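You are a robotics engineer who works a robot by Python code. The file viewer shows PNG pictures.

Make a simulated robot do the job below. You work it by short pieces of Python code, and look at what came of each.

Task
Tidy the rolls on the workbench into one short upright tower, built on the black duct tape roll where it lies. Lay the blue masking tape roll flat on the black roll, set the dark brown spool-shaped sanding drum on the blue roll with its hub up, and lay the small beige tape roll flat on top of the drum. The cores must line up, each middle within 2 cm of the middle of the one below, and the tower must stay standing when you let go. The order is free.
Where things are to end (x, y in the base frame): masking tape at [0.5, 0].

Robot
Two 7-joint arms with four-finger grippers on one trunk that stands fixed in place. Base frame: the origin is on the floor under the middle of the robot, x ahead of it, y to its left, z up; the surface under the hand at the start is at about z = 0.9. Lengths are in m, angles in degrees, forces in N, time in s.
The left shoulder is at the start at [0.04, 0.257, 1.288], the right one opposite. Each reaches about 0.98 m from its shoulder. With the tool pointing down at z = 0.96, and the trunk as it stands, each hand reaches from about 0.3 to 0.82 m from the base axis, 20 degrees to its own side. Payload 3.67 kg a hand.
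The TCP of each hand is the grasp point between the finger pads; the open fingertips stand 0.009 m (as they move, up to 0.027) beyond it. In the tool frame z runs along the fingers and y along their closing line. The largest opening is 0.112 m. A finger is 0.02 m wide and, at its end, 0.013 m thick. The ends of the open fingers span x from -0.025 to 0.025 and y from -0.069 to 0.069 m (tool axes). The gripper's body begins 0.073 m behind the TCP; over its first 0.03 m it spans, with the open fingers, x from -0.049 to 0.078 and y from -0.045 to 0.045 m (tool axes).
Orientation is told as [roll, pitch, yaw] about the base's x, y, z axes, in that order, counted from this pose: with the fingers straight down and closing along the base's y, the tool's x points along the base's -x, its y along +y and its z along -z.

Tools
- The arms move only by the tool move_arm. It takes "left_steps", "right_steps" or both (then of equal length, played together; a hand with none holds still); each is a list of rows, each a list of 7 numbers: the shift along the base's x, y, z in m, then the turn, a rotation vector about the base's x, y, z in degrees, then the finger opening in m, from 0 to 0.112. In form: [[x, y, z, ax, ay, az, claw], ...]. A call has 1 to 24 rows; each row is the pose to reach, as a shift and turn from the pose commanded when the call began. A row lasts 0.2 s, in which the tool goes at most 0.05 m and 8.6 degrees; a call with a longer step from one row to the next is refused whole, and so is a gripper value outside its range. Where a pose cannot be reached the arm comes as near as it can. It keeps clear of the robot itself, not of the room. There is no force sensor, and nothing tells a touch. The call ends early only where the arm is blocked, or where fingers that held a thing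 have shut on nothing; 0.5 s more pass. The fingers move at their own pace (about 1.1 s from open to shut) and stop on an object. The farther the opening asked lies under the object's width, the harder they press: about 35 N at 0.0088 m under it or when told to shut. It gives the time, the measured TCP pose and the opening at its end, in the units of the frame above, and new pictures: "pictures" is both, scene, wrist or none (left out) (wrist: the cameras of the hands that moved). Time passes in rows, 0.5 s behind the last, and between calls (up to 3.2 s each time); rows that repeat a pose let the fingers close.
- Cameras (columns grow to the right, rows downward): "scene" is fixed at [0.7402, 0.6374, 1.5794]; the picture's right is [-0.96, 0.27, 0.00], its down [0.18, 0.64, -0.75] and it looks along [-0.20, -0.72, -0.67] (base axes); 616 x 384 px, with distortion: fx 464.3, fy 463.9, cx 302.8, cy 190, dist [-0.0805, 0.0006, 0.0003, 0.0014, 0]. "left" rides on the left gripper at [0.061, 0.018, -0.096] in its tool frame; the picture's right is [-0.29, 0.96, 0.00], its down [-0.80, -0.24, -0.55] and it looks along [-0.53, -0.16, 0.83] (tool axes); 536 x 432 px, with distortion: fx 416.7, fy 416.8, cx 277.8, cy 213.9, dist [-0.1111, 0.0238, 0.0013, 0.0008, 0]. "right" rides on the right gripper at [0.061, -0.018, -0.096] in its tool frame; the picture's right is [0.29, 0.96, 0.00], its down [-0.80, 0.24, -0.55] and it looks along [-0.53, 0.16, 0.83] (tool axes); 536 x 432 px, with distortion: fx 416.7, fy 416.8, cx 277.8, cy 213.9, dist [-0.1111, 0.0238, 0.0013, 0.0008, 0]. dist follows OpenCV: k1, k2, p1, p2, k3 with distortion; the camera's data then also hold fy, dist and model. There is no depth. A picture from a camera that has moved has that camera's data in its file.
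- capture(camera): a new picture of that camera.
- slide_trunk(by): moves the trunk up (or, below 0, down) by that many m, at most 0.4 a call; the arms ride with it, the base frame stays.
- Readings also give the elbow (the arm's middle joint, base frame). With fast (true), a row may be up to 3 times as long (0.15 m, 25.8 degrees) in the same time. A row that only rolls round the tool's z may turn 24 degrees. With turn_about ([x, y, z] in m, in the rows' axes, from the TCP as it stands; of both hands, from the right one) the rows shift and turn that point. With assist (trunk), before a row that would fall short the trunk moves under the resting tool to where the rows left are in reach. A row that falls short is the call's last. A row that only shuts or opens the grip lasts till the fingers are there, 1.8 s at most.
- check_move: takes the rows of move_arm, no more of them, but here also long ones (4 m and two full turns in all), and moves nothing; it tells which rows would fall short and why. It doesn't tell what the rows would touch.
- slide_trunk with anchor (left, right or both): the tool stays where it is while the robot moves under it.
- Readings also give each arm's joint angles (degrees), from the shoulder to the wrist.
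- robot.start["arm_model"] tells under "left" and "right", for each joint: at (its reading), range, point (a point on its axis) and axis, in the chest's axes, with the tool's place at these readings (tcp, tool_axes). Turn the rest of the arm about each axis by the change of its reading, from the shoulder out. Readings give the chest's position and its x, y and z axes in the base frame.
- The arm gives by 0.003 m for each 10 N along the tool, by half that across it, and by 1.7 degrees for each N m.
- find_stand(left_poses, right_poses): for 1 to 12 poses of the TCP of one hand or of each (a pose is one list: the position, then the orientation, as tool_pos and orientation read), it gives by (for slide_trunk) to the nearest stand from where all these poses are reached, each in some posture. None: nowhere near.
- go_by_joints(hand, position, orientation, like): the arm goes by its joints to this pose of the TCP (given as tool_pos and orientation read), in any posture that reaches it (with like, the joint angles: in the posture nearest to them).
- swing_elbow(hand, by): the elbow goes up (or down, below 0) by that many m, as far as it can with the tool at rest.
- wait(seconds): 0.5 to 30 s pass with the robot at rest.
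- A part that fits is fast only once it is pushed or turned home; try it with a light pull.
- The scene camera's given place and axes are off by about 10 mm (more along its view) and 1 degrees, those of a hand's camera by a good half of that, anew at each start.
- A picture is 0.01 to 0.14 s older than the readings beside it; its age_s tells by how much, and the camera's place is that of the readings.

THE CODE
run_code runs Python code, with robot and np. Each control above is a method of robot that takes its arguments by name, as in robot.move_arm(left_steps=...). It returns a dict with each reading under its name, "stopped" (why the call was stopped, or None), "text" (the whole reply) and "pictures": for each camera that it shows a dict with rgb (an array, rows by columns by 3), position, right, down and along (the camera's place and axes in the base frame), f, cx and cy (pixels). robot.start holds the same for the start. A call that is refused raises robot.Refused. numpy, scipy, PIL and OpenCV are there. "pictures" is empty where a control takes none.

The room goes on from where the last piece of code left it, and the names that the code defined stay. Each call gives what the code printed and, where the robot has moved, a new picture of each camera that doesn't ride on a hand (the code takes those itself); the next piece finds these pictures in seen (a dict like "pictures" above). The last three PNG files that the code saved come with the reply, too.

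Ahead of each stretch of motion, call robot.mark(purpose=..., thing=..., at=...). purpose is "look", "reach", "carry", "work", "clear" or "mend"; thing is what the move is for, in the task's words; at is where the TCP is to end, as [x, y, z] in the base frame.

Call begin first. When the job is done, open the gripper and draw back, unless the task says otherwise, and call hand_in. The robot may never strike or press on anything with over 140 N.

Request:
begin()

```text
The code runs in /workdir/runs/start0.
clock: 0.0
left_tool_pos: [0.4808, 0.1632, 1.2277]
left_orientation: [0.0, 0.1, 0.0]
left_grip_width: 0.1121
left_joint angles: [91.1, 47.0, -67.9, 112.3, 99.6, -110.7, 67.2]
left_elbow: [0.304, 0.494, 1.3054]
right_tool_pos: [0.5389, -0.2314, 1.1549]
right_orientation: [0.1, 0.1, 0.0]
right_grip_width: 0.1121
right_joint angles: [91.9, 54.5, -79.6, 106.8, -85.6, 100.9, -127.1]
right_elbow: [0.2697, -0.5246, 1.2994]
trunk travel left (down, up): [-0.409, 0.105]
chest position: [0.0061, -0.001, 1.2862]
chest axes: [[1.0, 0.0, -0.0046], [0.0, 1.0, 0.0003], [0.0046, -0.0003, 1.0]]
at 0 s; pictures: scene
```

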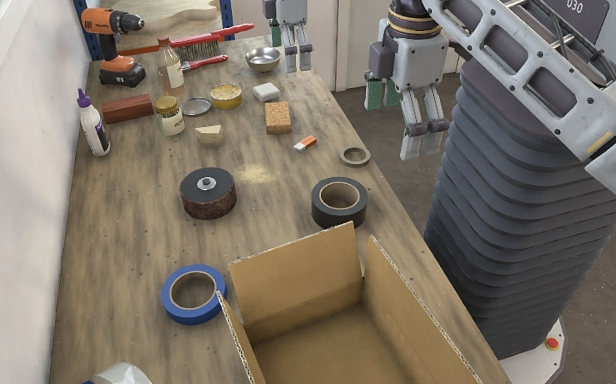

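```python
import cv2, json
from PIL import Image
print(robot.start.keys())
print(robot.start['text'])
print(robot.start['arm_model'])
P={}
for c in ['scene','left','right']:
    r=robot.capture(camera=c)
    p=r['pictures'][c]; P[c]=p
    print(c,{k:v for k,v in p.items() if k!='rgb'})
    Image.fromarray(p['rgb']).resize((p['rgb'].shape[1]*2,p['rgb'].shape[0]*2),Image.LANCZOS).save(f'{c}0.png')
```

```text
dict_keys(['stopped', 'text', 'clock', 'left_tool_pos', 'left_orientation', 'left_grip_width', 'left_joint angles', 'left_elbow', 'right_tool_pos', 'right_orientation', 'right_grip_width', 'right_joint angles', 'right_elbow', 'trunk travel left (down, up)', 'chest position', 'chest axes', 'pictures', 'arm_model'])
clock: 0.0
left_tool_pos: [0.4808, 0.1632, 1.2277]
left_orientation: [0.0, 0.1, 0.0]
left_grip_width: 0.1121
left_joint angles: [91.1, 47.0, -67.9, 112.3, 99.6, -110.7, 67.2]
left_elbow: [0.304, 0.494, 1.3054]
right_tool_pos: [0.5389, -0.2314, 1.1549]
right_orientation: [0.1, 0.1, 0.0]
right_grip_width: 0.1121
right_joint angles: [91.9, 54.5, -79.6, 106.8, -85.6, 100.9, -127.1]
right_elbow: [0.2697, -0.5246, 1.2994]
trunk travel left (down, up): [-0.409, 0.105]
chest position: [0.0061, -0.001, 1.2862]
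chest axes: [[1.0, 0.0, -0.0046], [0.0, 1.0, 0.0003], [0.0046, -0.0003, 1.0]]
{'left': {'at': [91.05, 47.04, -67.91, 112.3, 99.63, -110.67, 67.19], 'range': [[-66.0, 170.0], [-23.0, 147.0], [-147.0, 147.0], [2.0, 144.0], [-164.0, 164.0], [-115.0, 115.0], [-172.0, 172.0]], 'point': [[0.034, 0.1814, 0.001], [0.034, 0.2569, 0.001], [0.1059, 0.334, 0.0026], [0.2951, 0.4937, 0.0191], [0.3699, 0.3976, 0.07], [0.4678, 0.1635, 0.1669], [0.4683, 0.1635, 0.1119]], 'axis': [[0.0, -1.0, 0.0003], [-0.023, 0.0003, 0.9997], [-0.6813, -0.7319, -0.0155], [0.2965, -0.2565, -0.9199], [-0.3607, 0.8618, -0.3566], [-0.9214, -0.3885, -0.0069], [-0.0078, 0.0009, 1.0]], 'slides': [False, False, False, False, False, False, False], 'tcp': [0.4696, 0.1633, -0.0546], 'tool_axes': [[-1.0, -0.0008, -0.0078], [-0.0008, 1.0, -0.0009], [0.0078, -0.0009, -1.0]]}, 'right': {'at': [91.88, 54.51, -79.64, 106.82, -85.6, 100.91, -127.15], 'range': [[-66.0, 170.0], [-23.0, 147.0], [-147.0, 147.0], [2.0, 144.0], [-164.0, 164.0], [-115.0, 115.0], [-172.0, 172.0]], 'point': [[0.034, -0.1808, 0.0011], [0.034, -0.2562, 0.0011], [0.0952, -0.3421, 0.0035], [0.2636, -0.5239, 0.0156], [0.3647, -0.4438, 0.0431], [0.5255, -0.2312, 0.0958], [0.5259, -0.2312, 0.0408]], 'axis': [[0.0, -1.0, 0.0003], [0.0374, -0.0003, -0.9993], [0.5801, -0.8142, 0.0219], [-0.183, -0.1041, 0.9776], [0.5918, 0.7823, 0.1941], [-0.7967, 0.6043, -0.0064], [0.0081, 0.0001, -1.0]], 'slides': [False, False, False, False, False, False, False], 'tcp': [0.5272, -0.2312, -0.1257], 'tool_axes': [[-1.0, 0.0006, -0.0081], [0.0006, 1.0, 0.0001], [0.0081, 0.0001, -1.0]]}}
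scene {'position': array([0.7402, 0.6374, 1.5794]), 'right': array([-0.962 ,  0.2729,  0.    ]), 'down': array([ 0.1815,  0.6398, -0.7468]), 'along': array([-0.2038, -0.7185, -0.665 ]), 'f': 464.3, 'cx': 302.8, 'cy': 190.0, 'fy': 463.9, 'dist': array([-0.0805,  0.0006,  0.0003,  0.0014,  0.    ]), 'model': 'radial', 'age_s': 0.023}
left {'position': array([0.4216, 0.1801, 1.3235]), 'right': array([ 2.869e-01,  9.579e-01, -2.000e-04]), 'down': array([ 0.7981, -0.2389,  0.5533]), 'along': array([ 0.53  , -0.1589, -0.833 ]), 'f': 416.7, 'cx': 277.8, 'cy': 213.9, 'fy': 416.8, 'dist': array([-0.1111,  0.0238,  0.0013,  0.0008,  0.    ]), 'model': 'radial', 'age_s': 0.031}
right {'position': array([ 0.4766, -0.2488,  1.252 ]), 'right': array([-0.2872,  0.9579,  0.0021]), 'down': array([0.7986, 0.2382, 0.5526]), 'along': array([ 0.5289,  0.1604, -0.8334]), 'f': 416.7, 'cx': 277.8, 'cy': 213.9, 'fy': 416.8, 'dist': array([-0.1111,  0.0238,  0.0013,  0.0008,  0.    ]), 'model': 'radial', 'age_s': 0.035}
at 0 s; pictures: scene0.png, left0.png, right0.png
```

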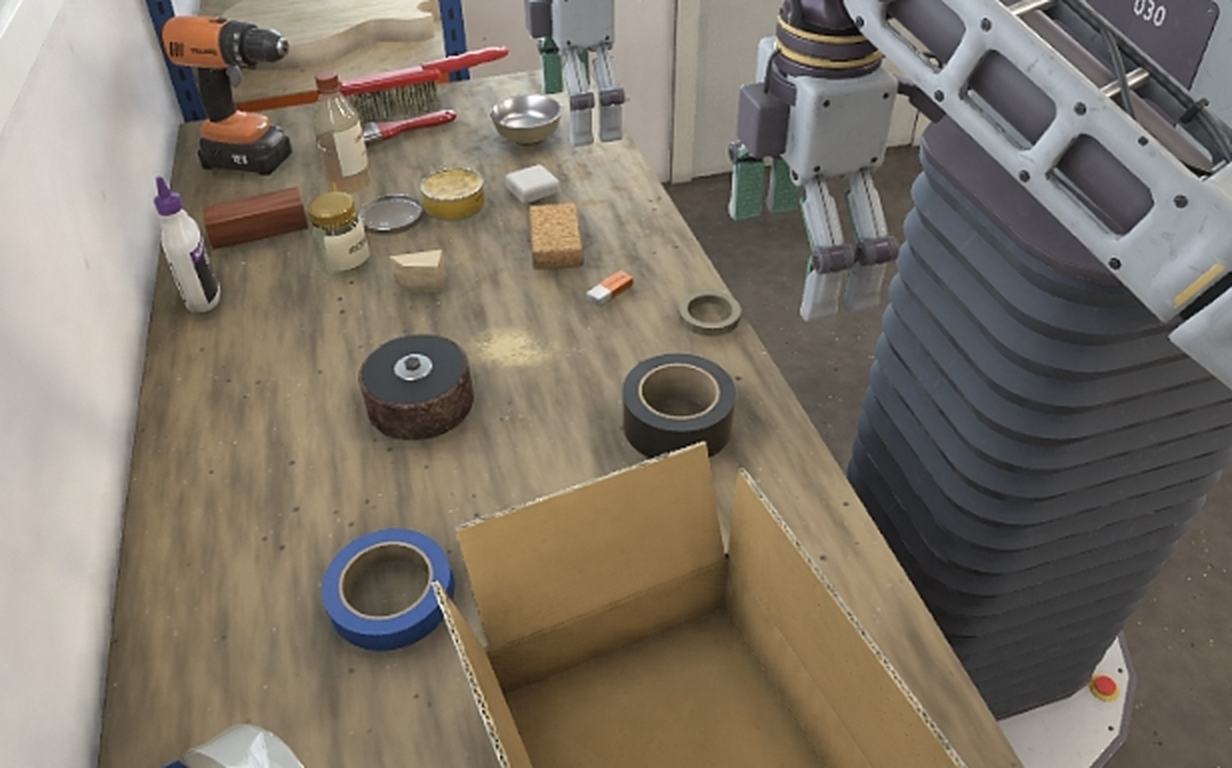

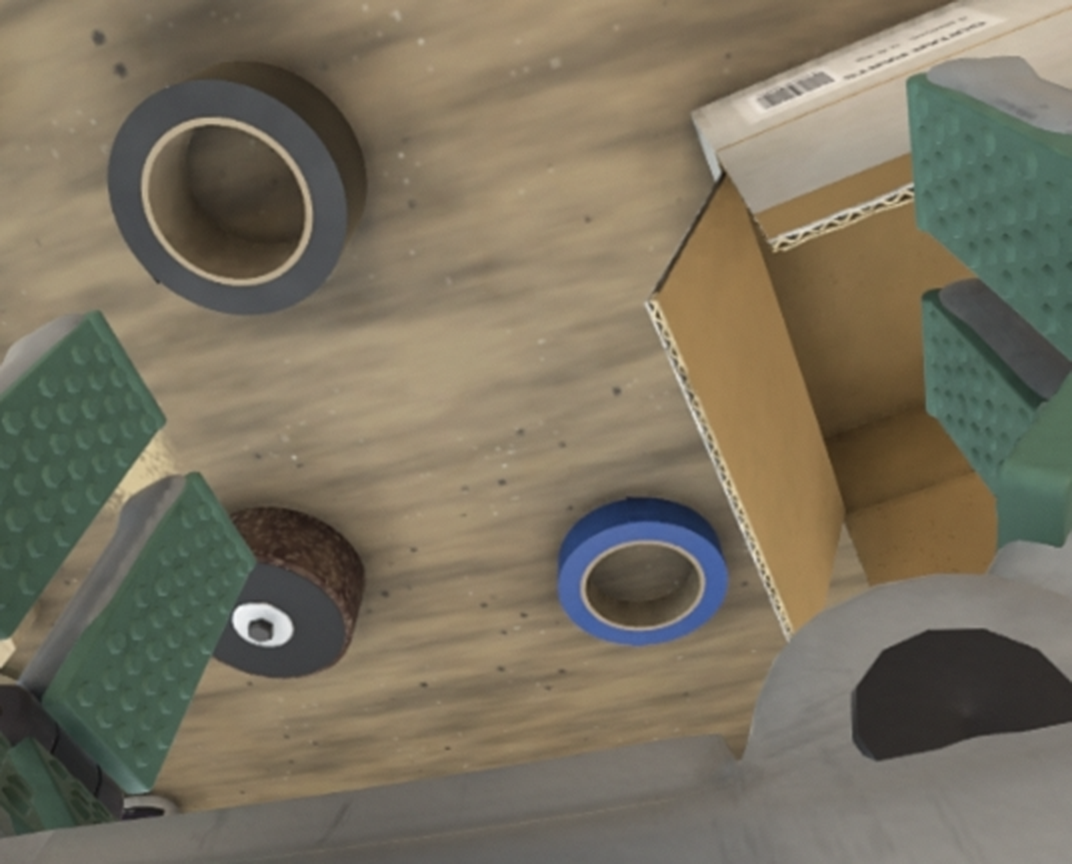

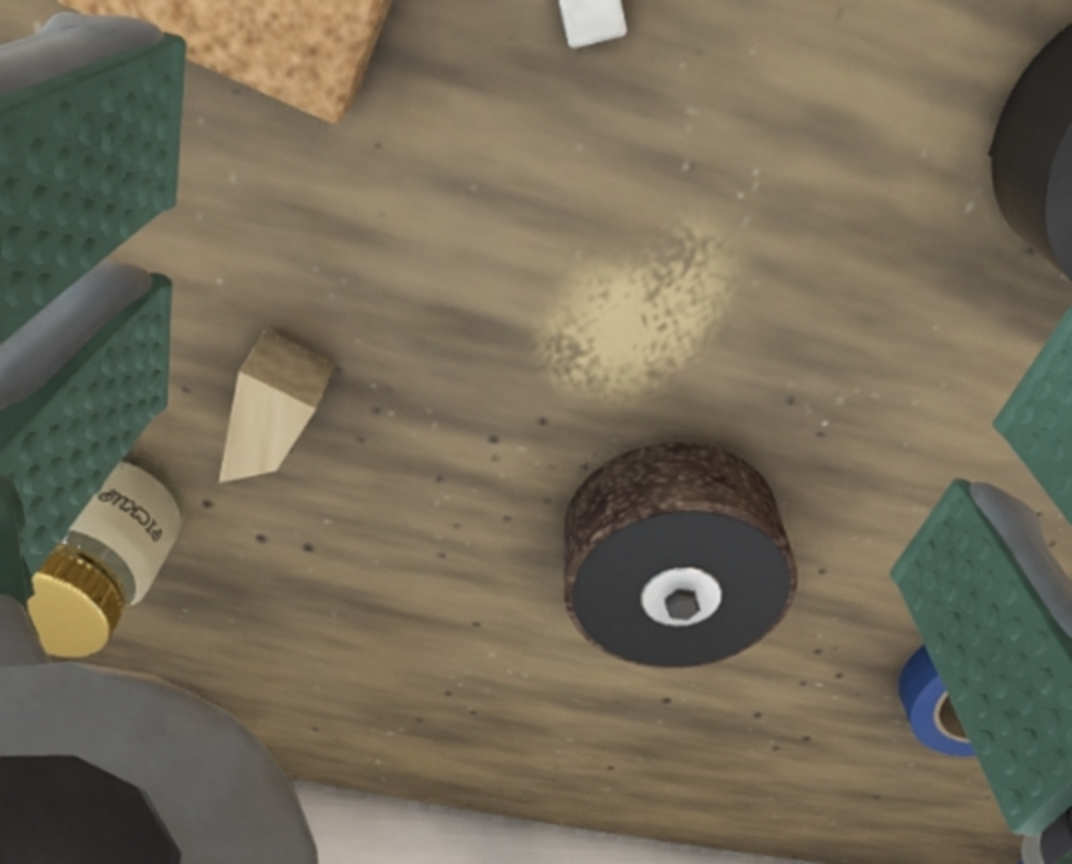

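```python
from scipy.optimize import least_squares
from scipy.spatial.transform import Rotation as Rot
def KK(p): return np.array([[p['f'],0,p['cx']],[0,p['fy'],p['cy']],[0,0,1.]])
def RR(p): return np.array([p['right'],p['down'],p['along']])
def ray(p,uv):
    n=cv2.undistortPointsIter(np.array(uv,float).reshape(-1,1,2),KK(p),np.array(p['dist']),None,None,(3,100,1e-9)).reshape(-1,2)
    d=np.c_[n,np.ones(len(n))]@RR(p)
    return d/np.linalg.norm(d,axis=1)[:,None]
def onz(p,uv,z):
    d=ray(p,uv); t=(z-p['position'][2])/d[:,2]
    return p['position']+d*t[:,None]
def proj(p,X):
    c=(np.array(X,float).reshape(-1,3)-p['position'])@RR(p).T
    return cv2.projectPoints(c,np.zeros(3),np.zeros(3),KK(p),np.array(p['dist']))[0].reshape(-1,2)
def tri(obs):
    A=np.zeros((3,3));b=np.zeros(3)
    for p,uv in obs:
        d=ray(p,uv)[0];M=np.eye(3)-np.outer(d,d);A+=M;b+=M@p['position']
    X=np.linalg.solve(A,b)
    return X,[np.round(proj(p,X)[0]-uv,1) for p,uv in obs]
def crop(p,box,s,name,extra=None):
    x0,y0,x1,y1=box
    im=cv2.resize(p['rgb'][y0:y1,x0:x1],None,fx=s,fy=s,interpolation=cv2.INTER_CUBIC)
    im=np.ascontiguousarray(im)
    if extra is not None:
        for pts in extra:
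            for u,v in pts:
                cv2.circle(im,(int(round((u-x0+.5)*s-.5)),int(round((v-y0+.5)*s-.5))),1,(255,0,0),-1)
    Image.fromarray(im).save(name); return im
h=lambda u,v:((u-.5)/2,(v-.5)/2)
S,L,R=P['scene'],P['left'],P['right']
print('drum bolt',tri([(S,h(413,363)),(L,h(260,630)),(R,h(682,605))]))
print('drum bolt LR',tri([(L,h(260,630)),(R,h(682,605))]))
print('black top',tri([(S,h(679,391)),(L,h(227,201))]))
print('blue top',tri([(S,h(387,581)),(L,h(643,586))]))
print('box flap corner',tri([(S,h(705,443)),(L,h(648,303))]))
print('box flap corner2',tri([(S,h(458,528)),(L,h(788,640))]))
print('speck',tri([(R,h(824,424)),(L,h(296,458))]))
print('beige',onz(S,h(710,309),0.915))
crop(S,(290,125,400,240),9,'a.png');crop(S,(150,150,260,340),6,'b.png');
```

```text
drum bolt (array([ 0.73627524, -0.1062544 ,  0.96811252]), [array([-1.2, -1.1]), array([ 0.4, -2. ]), array([ 1.1, -0.2])])
drum bolt LR (array([ 0.73740321, -0.10724829,  0.96892919]), [array([-0.1, -0.8]), array([-0.2,  1. ])])
black top (array([0.48879736, 0.00818972, 0.96703831]), [array([-0.7, -0.6]), array([ 0.9, -1.8])])
blue top (array([0.79402849, 0.12956827, 0.93582558]), [array([-2.4, -2.9]), array([ 2.5, -4.4])])
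box flap corner (array([0.53624238, 0.17886451, 1.07706695]), [array([-2.7, -1.8]), array([ 3.5, -6.7])])
box flap corner2 (array([0.72760055, 0.20023684, 1.06272145]), [array([-1. , -1.1]), array([ 1. , -1.9])])
speck (array([ 0.65497586, -0.05681753,  0.9124909 ]), [array([-0.6,  2.8]), array([-0.7, -2.2])])
beige [[ 0.38408538 -0.16912973  0.915     ]]
at 0 s; pictures: a.png, b.png
```

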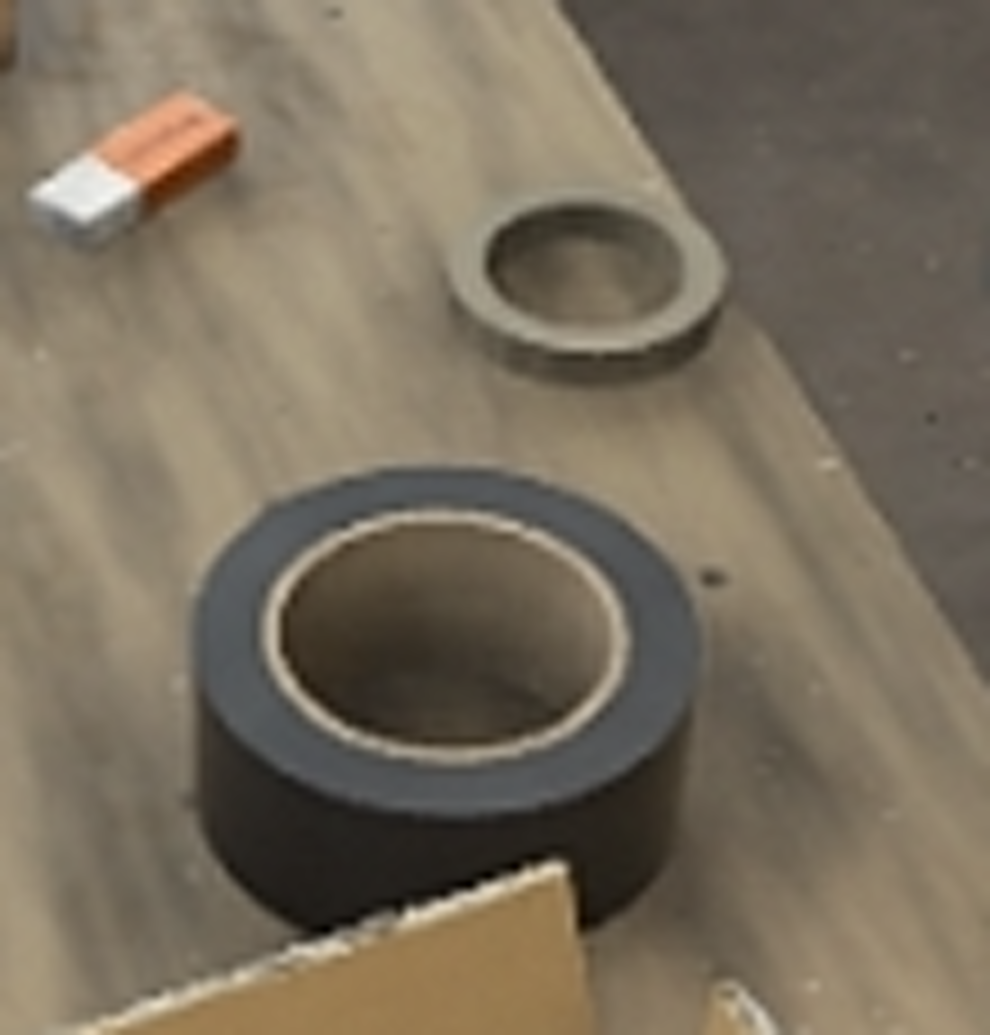

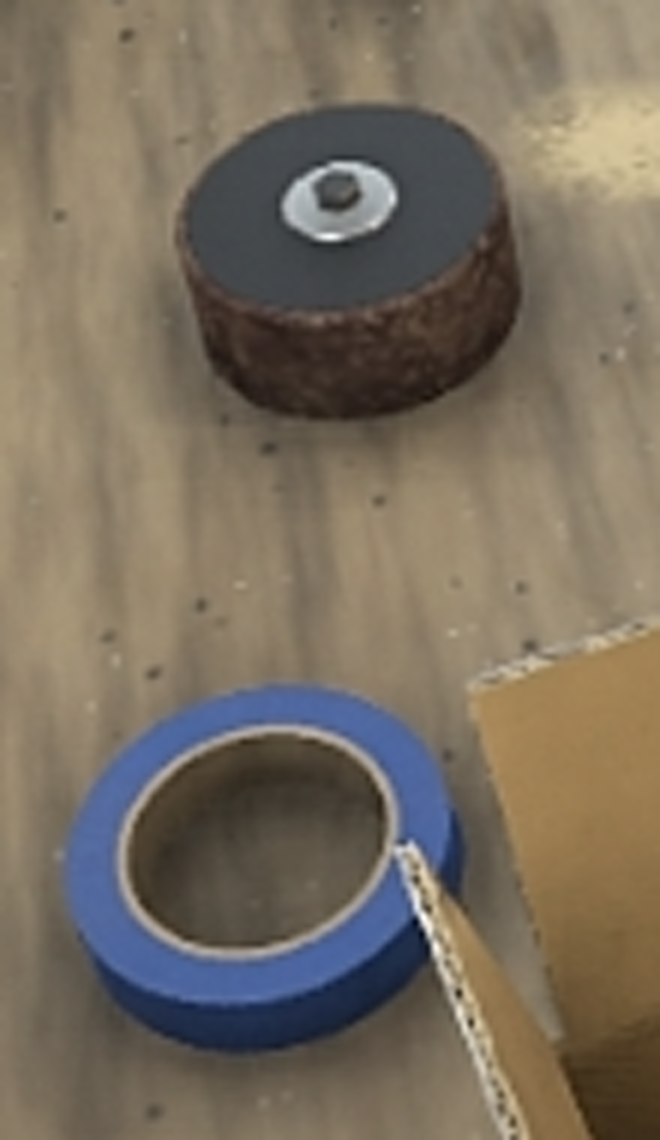

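```python
def ortho(p,z,x0=0.3,x1=1.0,y0=-0.4,y1=0.4,res=0.001):
    xs=np.arange(x1,x0,-res);ys=np.arange(y1,y0,-res)
    X,Y=np.meshgrid(xs,ys,indexing='ij')
    W=np.c_[X.ravel(),Y.ravel(),np.full(X.size,z)]
    c=(W-p['position'])@RR(p).T
    n=c[:,:2]/c[:,2:3]; r2=(n**2).sum(1); k1,k2,p1,p2,k3=p['dist']
    f=1+k1*r2+k2*r2**2
    u=n[:,0]*f+2*p1*n[:,0]*n[:,1]+p2*(r2+2*n[:,0]**2); v=n[:,1]*f+p1*(r2+2*n[:,1]**2)+2*p2*n[:,0]*n[:,1]
    u=u*p['f']+p['cx'];v=v*p['fy']+p['cy']
    bad=(c[:,2]<=0)|(r2>1.5);u[bad]=-10
    return cv2.remap(p['rgb'],u.reshape(X.shape).astype('f4'),v.reshape(X.shape).astype('f4'),cv2.INTER_CUBIC)
for n,p in P.items(): Image.fromarray(ortho(p,0.905,res=0.0007)).save(f'o_{n}.png')
```

```text
at 0 s; pictures: o_scene.png, o_left.png, o_right.png
```

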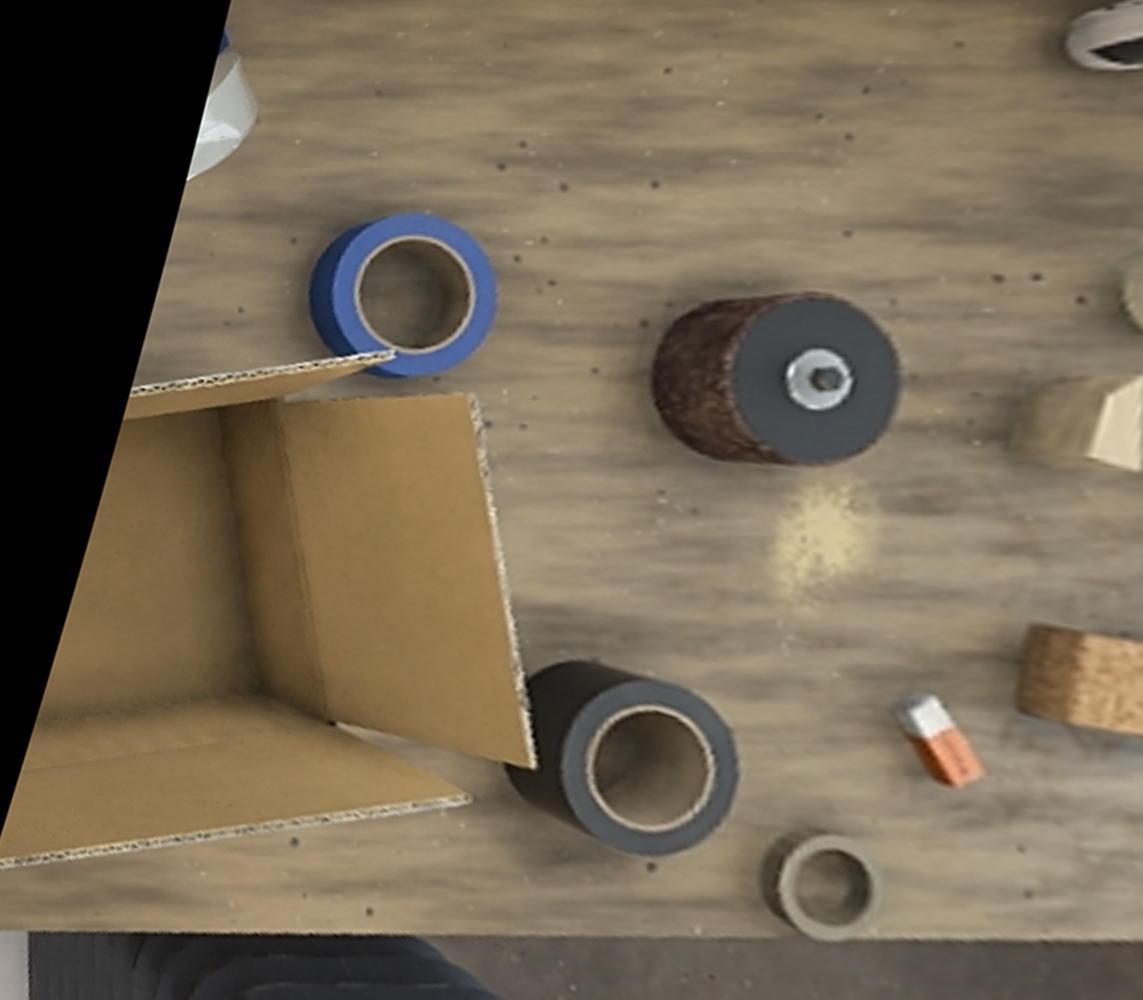

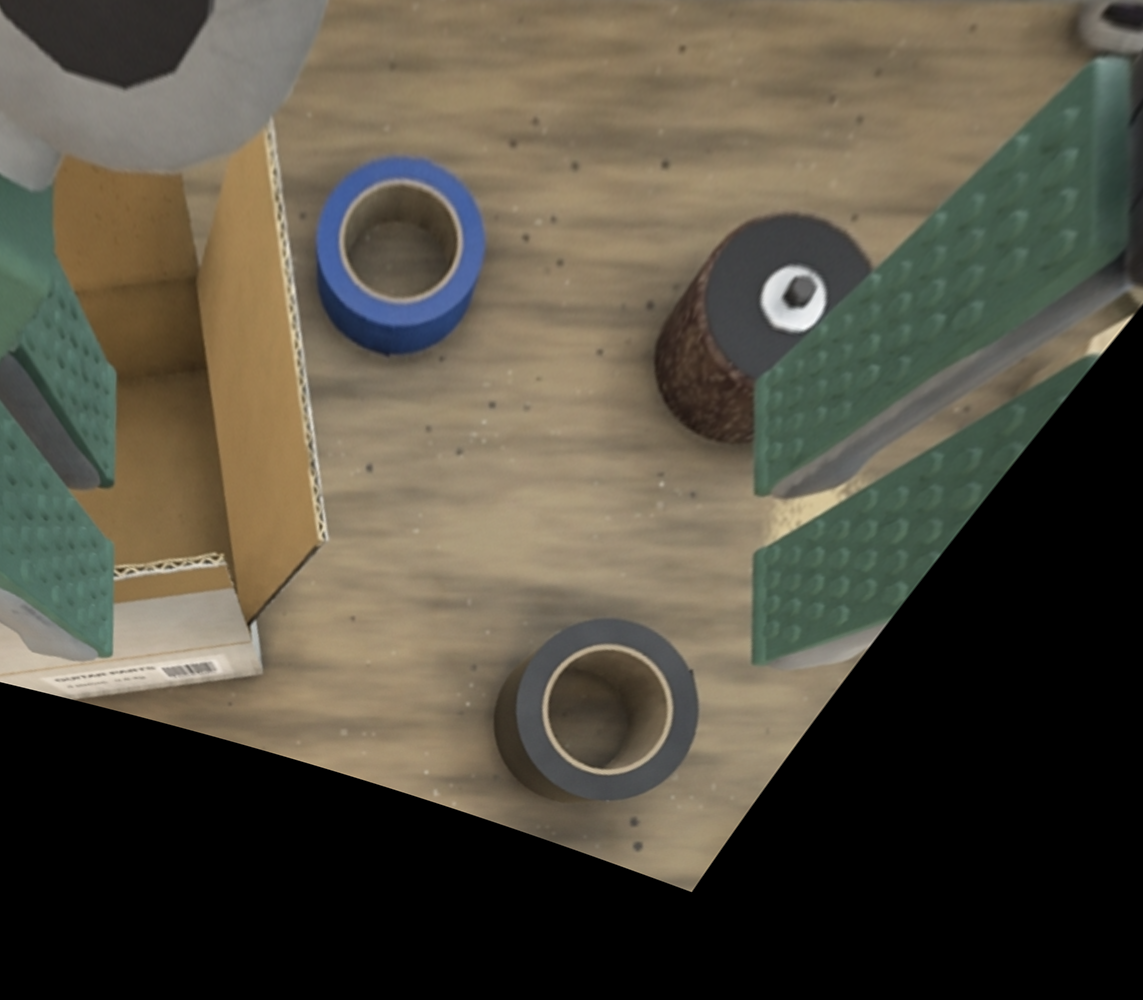

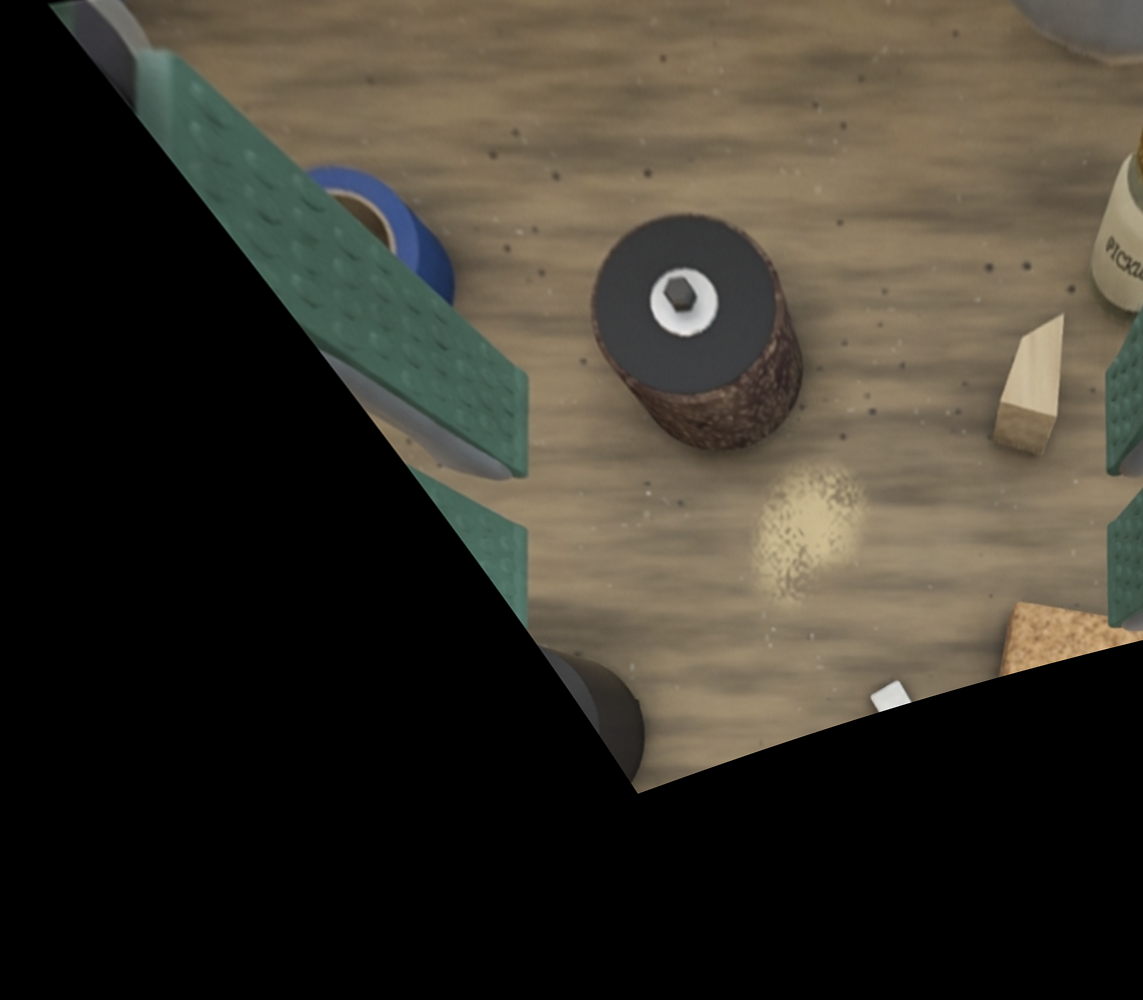

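```python
from scipy.ndimage import map_coordinates, gaussian_filter
def o2uv(p,pts):
    pts=np.array(pts,float).reshape(-1,2)
    return proj(p,np.c_[1-pts[:,1]*.0007,.4-pts[:,0]*.0007,np.full(len(pts),.905)])
O={n:ortho(p,0.905,res=0.0007) for n,p in P.items()}
def blob(n,c,sg=-1):
    g=O[n].astype(float).mean(2); x,y=c
    w=g[y-25:y+26,x-25:x+26]; d=sg*(gaussian_filter(w,2)-gaussian_filter(w,6))
    d=d[19:32,19:32]; d=np.clip(d-d.max()*.5,0,None); yy,xx=np.mgrid[-6:7,-6:7]
    return (x+(d*xx).sum()/d.sum(),y+(d*yy).sum()/d.sum())
sp=[((501,167),(513,144),(493,155)),((523,144),(535,121),(516,132)),((564,187),(575,166),(556,176)),((655,184),(665,164),(647,173)),((667,70),(682,49),(663,58)),((517,259),(526,238),(507,248)),((552,283),(560,262),(542,272)),((595,370),(600,352),(583,361)),((820,117),(832,99),(815,105)),((849,136),(860,119),(843,126)),((847,233),(854,217),(840,222)),((999,278),None,(989,267)),((1036,277),None,(1027,266)),((1081,300),None,(1071,289)),((651,867),(638,846),None),((293,240),(303,215),None),((378,92),(392,65),(370,79)),((644,323),(650,304),None)]
names=['scene','left','right']
specks=[{n:o2uv(P[n],blob(n,c))[0] for n,c in zip(names,s) if c} for s in sp]
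specks.append({n:o2uv(P[n],blob(n,c,1))[0] for n,c in zip(names,((660,503),(661,484),(648,493)))})
def edge(img,c,r,mode='edge',a0=0,a1=360,w=6,N=60):
    im=img.astype(float); out=[]
    for a in np.radians(np.linspace(a0,a1,N,endpoint=False)):
        t=np.arange(-w-4,w+4.01,.25); xs=c[0]+(r+t)*np.cos(a); ys=c[1]-(r+t)*np.sin(a)
        pr=np.stack([map_coordinates(im[...,k],[ys,xs],order=1) for k in range(3)],1)
        pr=gaussian_filter(pr,(3,0))
        s=pr.mean(1)+pr[:,0]-pr[:,2] if mode=='ridge' else np.linalg.norm(np.gradient(pr,axis=0),axis=1)
        s[abs(t)>w]=-1e9;i=s.argmax(); out.append((xs[i],ys[i]))
    out=np.array(out)
    f=least_squares(lambda q:np.r_[np.linalg.norm(out-q[:2],axis=1)-q[2],.05*(q-[*c,r])],[*c,r],loss='cauchy',f_scale=.7)
    ok=abs(f.fun[:-3])<1.5
    return out[ok],f.x
C=[('scene','black_core',(650,768),62,'ridge',0,360),('left','black_core',(607,709),63,'ridge',0,360),
('scene','black_top',(650,768),88,'edge',0,360),('left','black_top',(607,709),90,'edge',0,360),
('left','black_bot',(573,722),78,'edge',140,260),('scene','black_bot',(581,740),78,'edge',80,130),('right','black_bot',(566,733),78,'edge',-30,70),
('scene','blue_core',(415,294),58,'ridge',0,360),('left','blue_core',(401,240),59,'ridge',0,360),
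('scene','blue_top',(415,294),82,'edge',-80,220),('left','blue_top',(401,240),84,'edge',0,360),
('left','blue_bot',(396,275),78,'edge',195,335),('scene','blue_bot',(387,297),78,'edge',120,220),
('scene','drum_top',(818,379),85,'edge',-85,85),('left','drum_top',(793,299),87,'edge',30,140),('right','drum_top',(684,303),91,'edge',40,200),
('scene','drum_bot',(731,380),79,'edge',110,250),('left','drum_bot',(733,362),78,'edge',170,280),('right','drum_bot',(724,371),78,'edge',230,380),
('scene','washer',(818,379),31,'edge',0,360),('left','washer',(793,299),32,'edge',0,300),('right','washer',(684,302),33,'edge',0,360),
('scene','beige_in',(829,886),39,'edge',0,360),('scene','beige_top',(829,886),53,'edge',110,330),('scene','beige_bot',(816,878),52,'edge',120,220)]
circ=[];V={n:O[n].copy() for n in O}
for n,k,c,r,m,a0,a1 in C:
    pts,q=edge(O[n],c,r,m,a0,a1,w=5,N=max(12,int((a1-a0)/8)))
    print(n,k,q.round(1),len(pts)); circ.append((n,k,o2uv(P[n],pts)))
    for x,y in pts: cv2.circle(V[n],(int(round(x)),int(round(y))),1,(255,0,0),-1)
for n in V: Image.fromarray(V[n]).save(f'o_{n}.png')
```

```text
scene black_core [649.7 767.7  60.3] 44
left black_core [607.1 709.1  62.4] 45
scene black_top [649.7 767.8  88.4] 38
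left black_top [607.  709.1  91.1] 43
left black_bot [573.6 722.3  80.5] 15
scene black_bot [578.2 738.8  78.8] 12
right black_bot [563.4 736.5  81.1] 12
scene blue_core [414.3 294.   57.1] 44
left blue_core [400.5 240.8  58.8] 45
scene blue_top [414.1 294.5  81.6] 37
left blue_top [400.3 241.2  84.1] 45
left blue_bot [395.3 275.3  78.7] 17
scene blue_bot [384.8 296.7  76.4] 12
scene drum_top [813.9 380.2  86. ] 15
left drum_top [787.2 304.7  92.3] 13
right drum_top [685.1 307.7  94.1] 16
scene drum_bot [731.1 378.6  80.6] 16
left drum_bot [735.4 361.4  81.6] 13
right drum_bot [719.3 367.6  83.4] 16
scene washer [818.2 379.1  30.3] 38
left washer [793.8 298.5  32.6] 37
right washer [683.8 301.6  33.3] 45
scene beige_in [832.  887.7  39.3] 37
scene beige_top [832.8 886.9  53.5] 25
scene beige_bot [809.8 877.9  50.6] 12
at 0 s; pictures: o_scene.png, o_left.png, o_right.png
```

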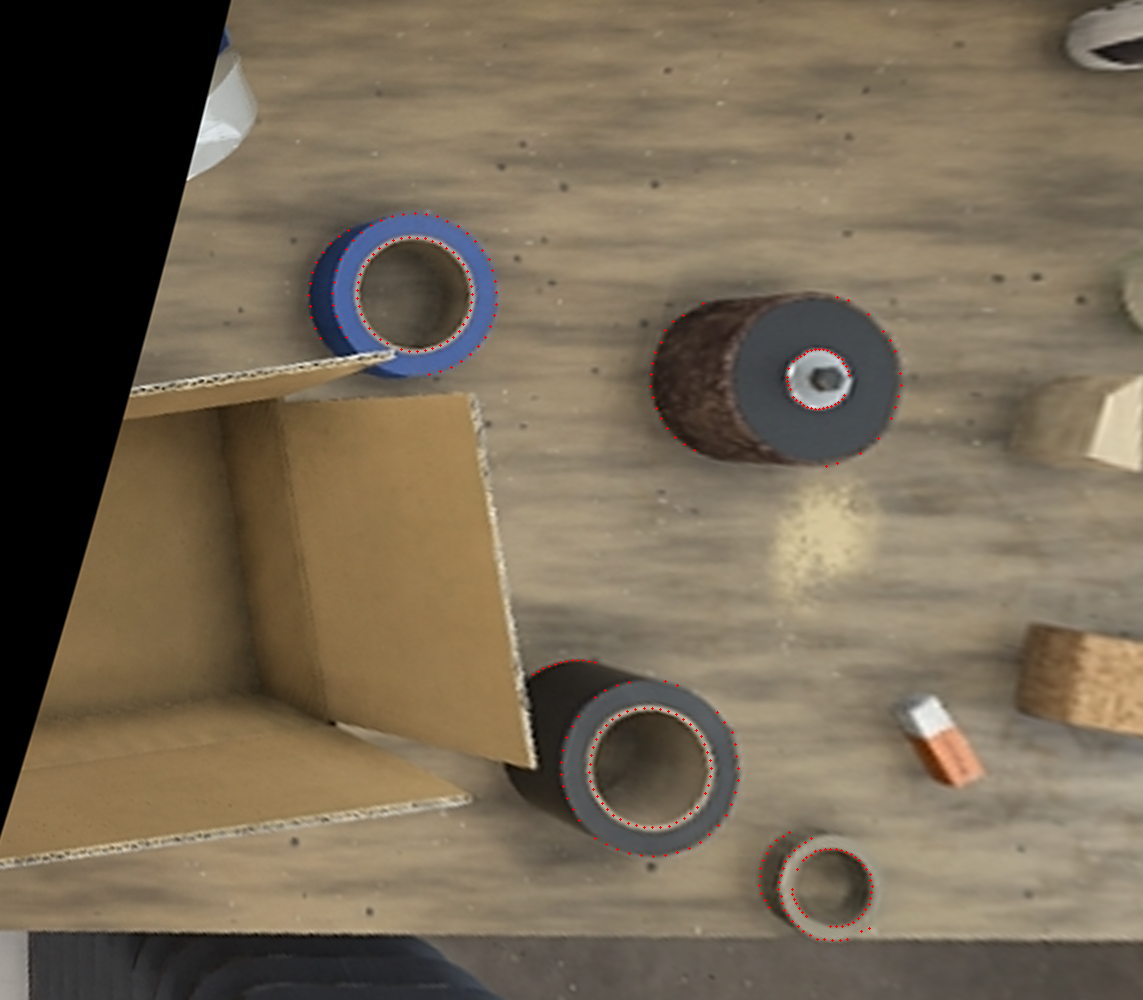

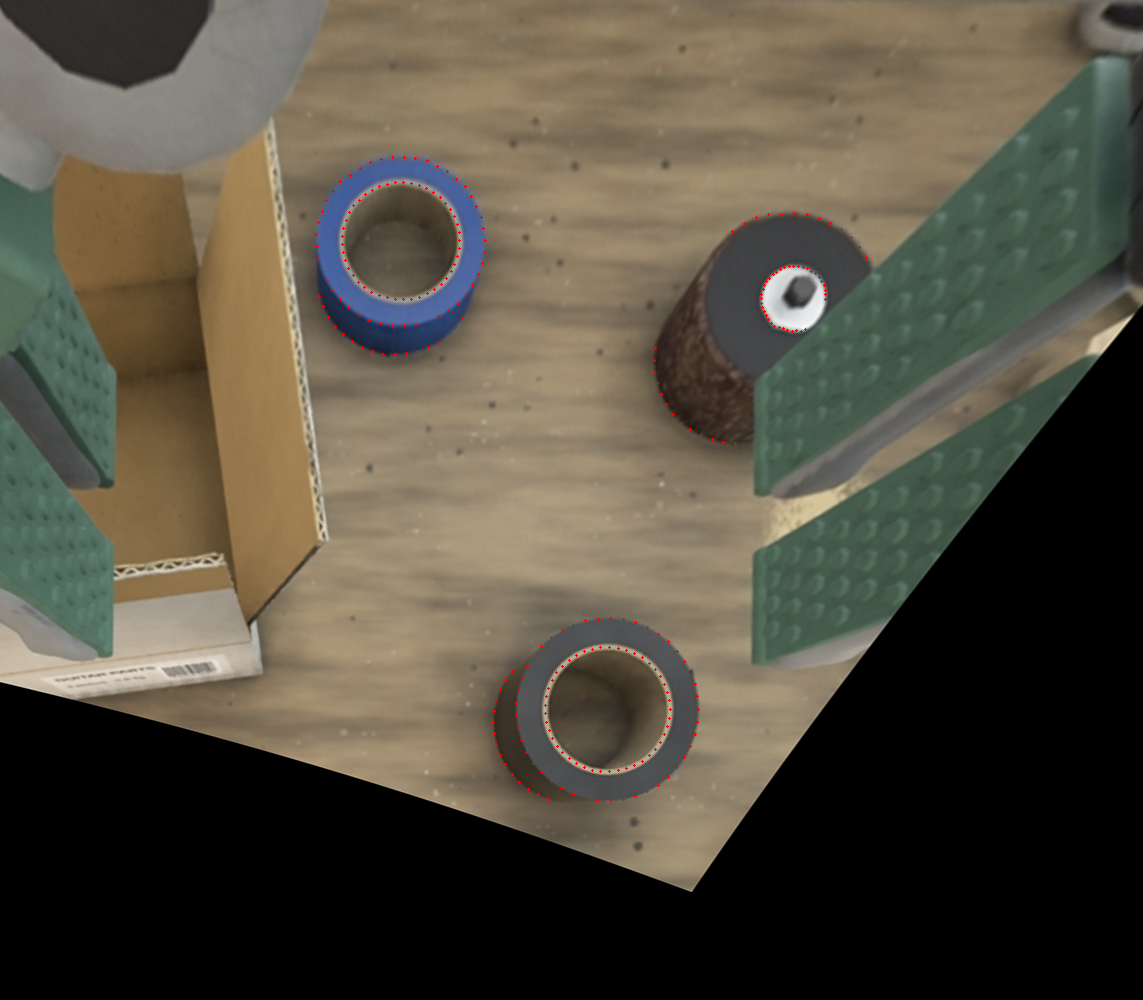

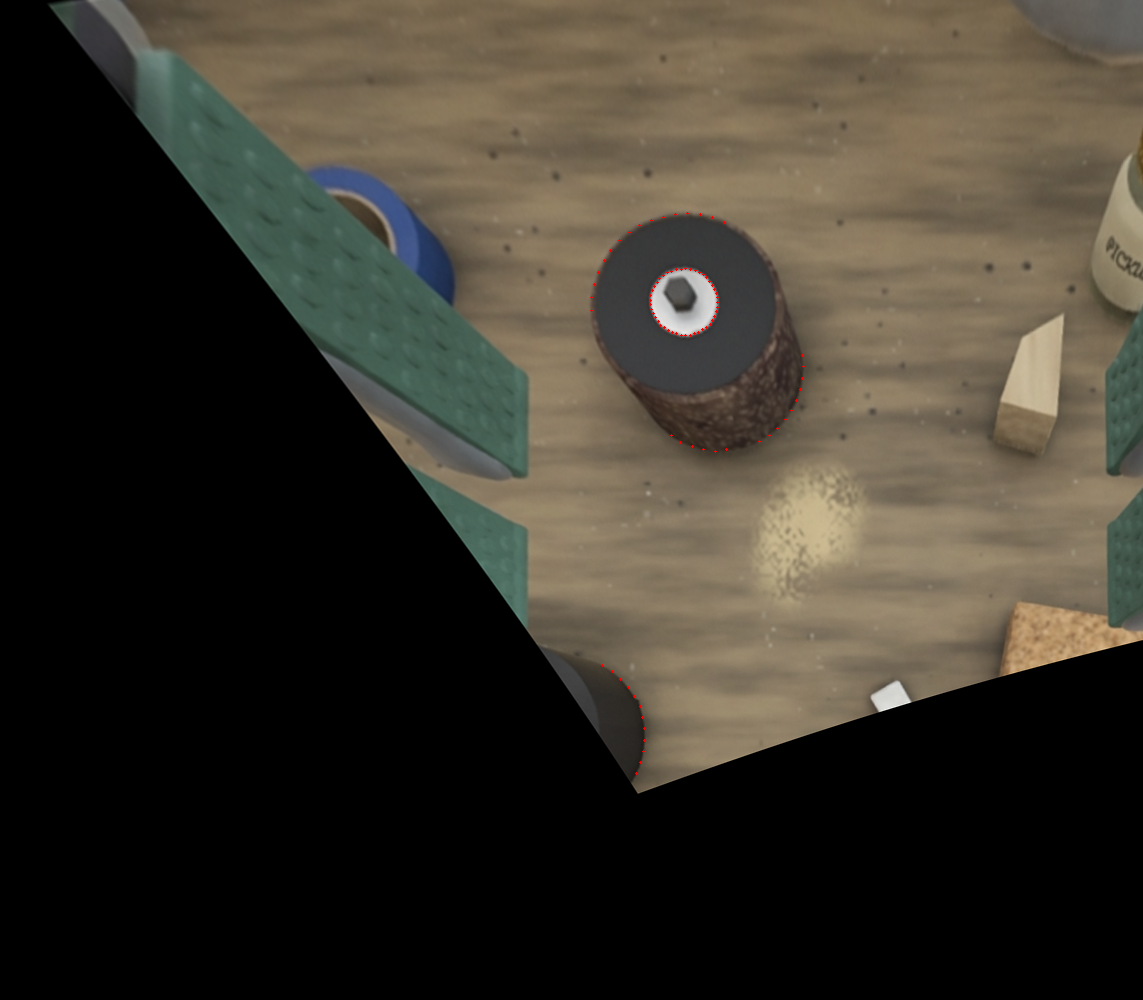

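```python
def corr(p,c):
    q=dict(p); M=RR(p); q['position']=p['position']+c[:3]@M
    M2=Rot.from_rotvec(c[3:]).as_matrix()@M
    q['right'],q['down'],q['along']=M2; return q
views={n:(n,P[n]) for n in names}
obj0=dict(zt=.905,black_x=.495,black_y=0,black_r=.055,black_h=.048,black_c=.038,blue_x=.8,blue_y=.125,blue_r=.054,blue_h=.024,blue_c=.038,
 drum_x=.74,drum_y=-.11,drum_r=.054,drum_h=.05,wash_r=.02,wash_h=.052,beige_x=.385,beige_y=-.17,beige_r=.036,beige_h=.012,beige_c=.027)
pts3=[{'scene':h(705,443),'left':h(648,303)},{'scene':h(413,363),'left':h(260,630),'right':h(682,605)}]
extra_res=[]
def circle_of(k,o):
    if k=='washer': return o['drum_x'],o['drum_y'],o['zt']+o['wash_h'],o['wash_r']
    n,t=k.split('_'); 
    return o[n+'_x'],o[n+'_y'],o['zt']+(0 if t=='bot' else o[n+'_h']),o[n+('_c' if t in('core','in') else '_r')]
def BA():
    keys=list(obj0)
    def un(x): return {n:x[6*i:6*i+6] for i,n in enumerate(names)},dict(zip(keys,x[18:]))
    def res(x):
        cc,o=un(x); Q={v:corr(p,cc[n]) for v,(n,p) in views.items()}; r=[]
        r+=list(cc['scene']/[.006,.006,.012,.01,.01,.01])
        for n in('left','right'): r+=list(cc[n]/[.0035,.0035,.006,.006,.006,.006])
        for s in specks:
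            X=np.array([onz(Q[v],uv,o['zt'])[0,:2] for v,uv in s.items()]); r+=list(((X-X.mean(0))/.0005).ravel())
        for s in pts3:
            A=np.zeros((3,3));b=np.zeros(3)
            for v,uv in s.items():
                d=ray(Q[v],uv)[0];M=np.eye(3)-np.outer(d,d);A+=M;b+=M@Q[v]['position']
            X=np.linalg.solve(A,b)
            for v,uv in s.items(): r+=list((proj(Q[v],X)[0]-uv)/1.5)
        for v,k,uv in circ:
            cx,cy,z,rad=circle_of(k,o); X=onz(Q[v],uv,z)
            r+=list((np.hypot(X[:,0]-cx,X[:,1]-cy)-rad)/(.002 if 'bot' in k else .001))
        for f in extra_res: r+=list(f(Q,o,cc))
        return np.array(r)
    f=least_squares(res,np.r_[np.zeros(18),[obj0[k] for k in keys]],x_scale=.01,loss='soft_l1')
    sd=np.sqrt(np.diag(np.linalg.pinv(f.jac.T@f.jac)))
    cc,o=un(f.x); print('cost',f.cost,len(f.fun))
    for n in cc: print(n,(cc[n][:3]*1000).round(1),np.degrees(cc[n][3:]).round(2))
    print({k:(round(float(v),4),round(float(s),4)) for (k,v),s in zip(o.items(),sd[18:])})
    return cc,o
cc,ob=BA()
Sc,Lc,Rc=[corr(P[n],cc[n]) for n in names]
print('flap a',tri([(Sc,h(705,443)),(Lc,h(648,303))]))
print('flap b',tri([(Sc,h(458,528)),(Lc,h(788,640))]))
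print('near flap',tri([(Sc,h(741,469)),(Lc,h(774,247))]))
print('hinge',tri([(Sc,h(727,556)),(Lc,h(722,175))]))
for z in (1.05,1.07,1.09): print('far flap',onz(Sc,[h(436,582),h(505,766)],z))
crop(L,(0,0,536,432),3,'a.png');crop(R,(0,0,536,432),3,'b.png');crop(S,(250,0,470,170),6,'c.png');
```

```text
cost 34.477791265187754 822
scene [ -1.1 -13.7   0.6] [ 1.03  0.48 -0.76]
left [ 0.1 -0.1 -1.1] [-0.16 -0.22  0.58]
right [ 1.1 -0.4  8.7] [ 0.66  0.56 -0.18]
{'zt': (0.9088, 0.0057), 'black_x': (0.494, 0.0033), 'black_y': (-0.0002, 0.0026), 'black_r': (0.0563, 0.0006), 'black_h': (0.0465, 0.0007), 'black_c': (0.0385, 0.0004), 'blue_x': (0.8024, 0.0044), 'blue_y': (0.1274, 0.0034), 'blue_r': (0.0548, 0.0006), 'blue_h': (0.0241, 0.0004), 'blue_c': (0.0384, 0.0004), 'drum_x': (0.7441, 0.0043), 'drum_y': (-0.1083, 0.0032), 'drum_r': (0.0558, 0.0006), 'drum_h': (0.0477, 0.0006), 'wash_r': (0.0195, 0.0002), 'wash_h': (0.0511, 0.0006), 'beige_x': (0.4004, 0.0037), 'beige_y': (-0.1546, 0.0032), 'beige_r': (0.0352, 0.0004), 'beige_h': (0.0118, 0.0006), 'beige_c': (0.0262, 0.0003)}
flap a (array([0.54007945, 0.1772536 , 1.07337464]), [array([-0.5, -0.4]), array([ 0.7, -1.2])])
flap b (array([0.73246111, 0.19998112, 1.06223233]), [array([1.6, 1.7]), array([-1.8,  3.2])])
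near flap (array([0.52775964, 0.21851403, 1.08334637]), [array([-0.3, -0.2]), array([ 0.3, -0.6])])
hinge (array([0.53322235, 0.21944953, 0.98335338]), [array([-1.5, -0.7]), array([ 1.5, -2.9])])
far flap [[0.75688802 0.22929082 1.05      ]
 [0.73733322 0.37328021 1.05      ]]
far flap [[0.75621035 0.24407542 1.07      ]
 [0.73738084 0.38272429 1.07      ]]
far flap [[0.75553269 0.25886002 1.09      ]
 [0.73742845 0.39216837 1.09      ]]
at 0 s; pictures: a.png, b.png, c.png
```

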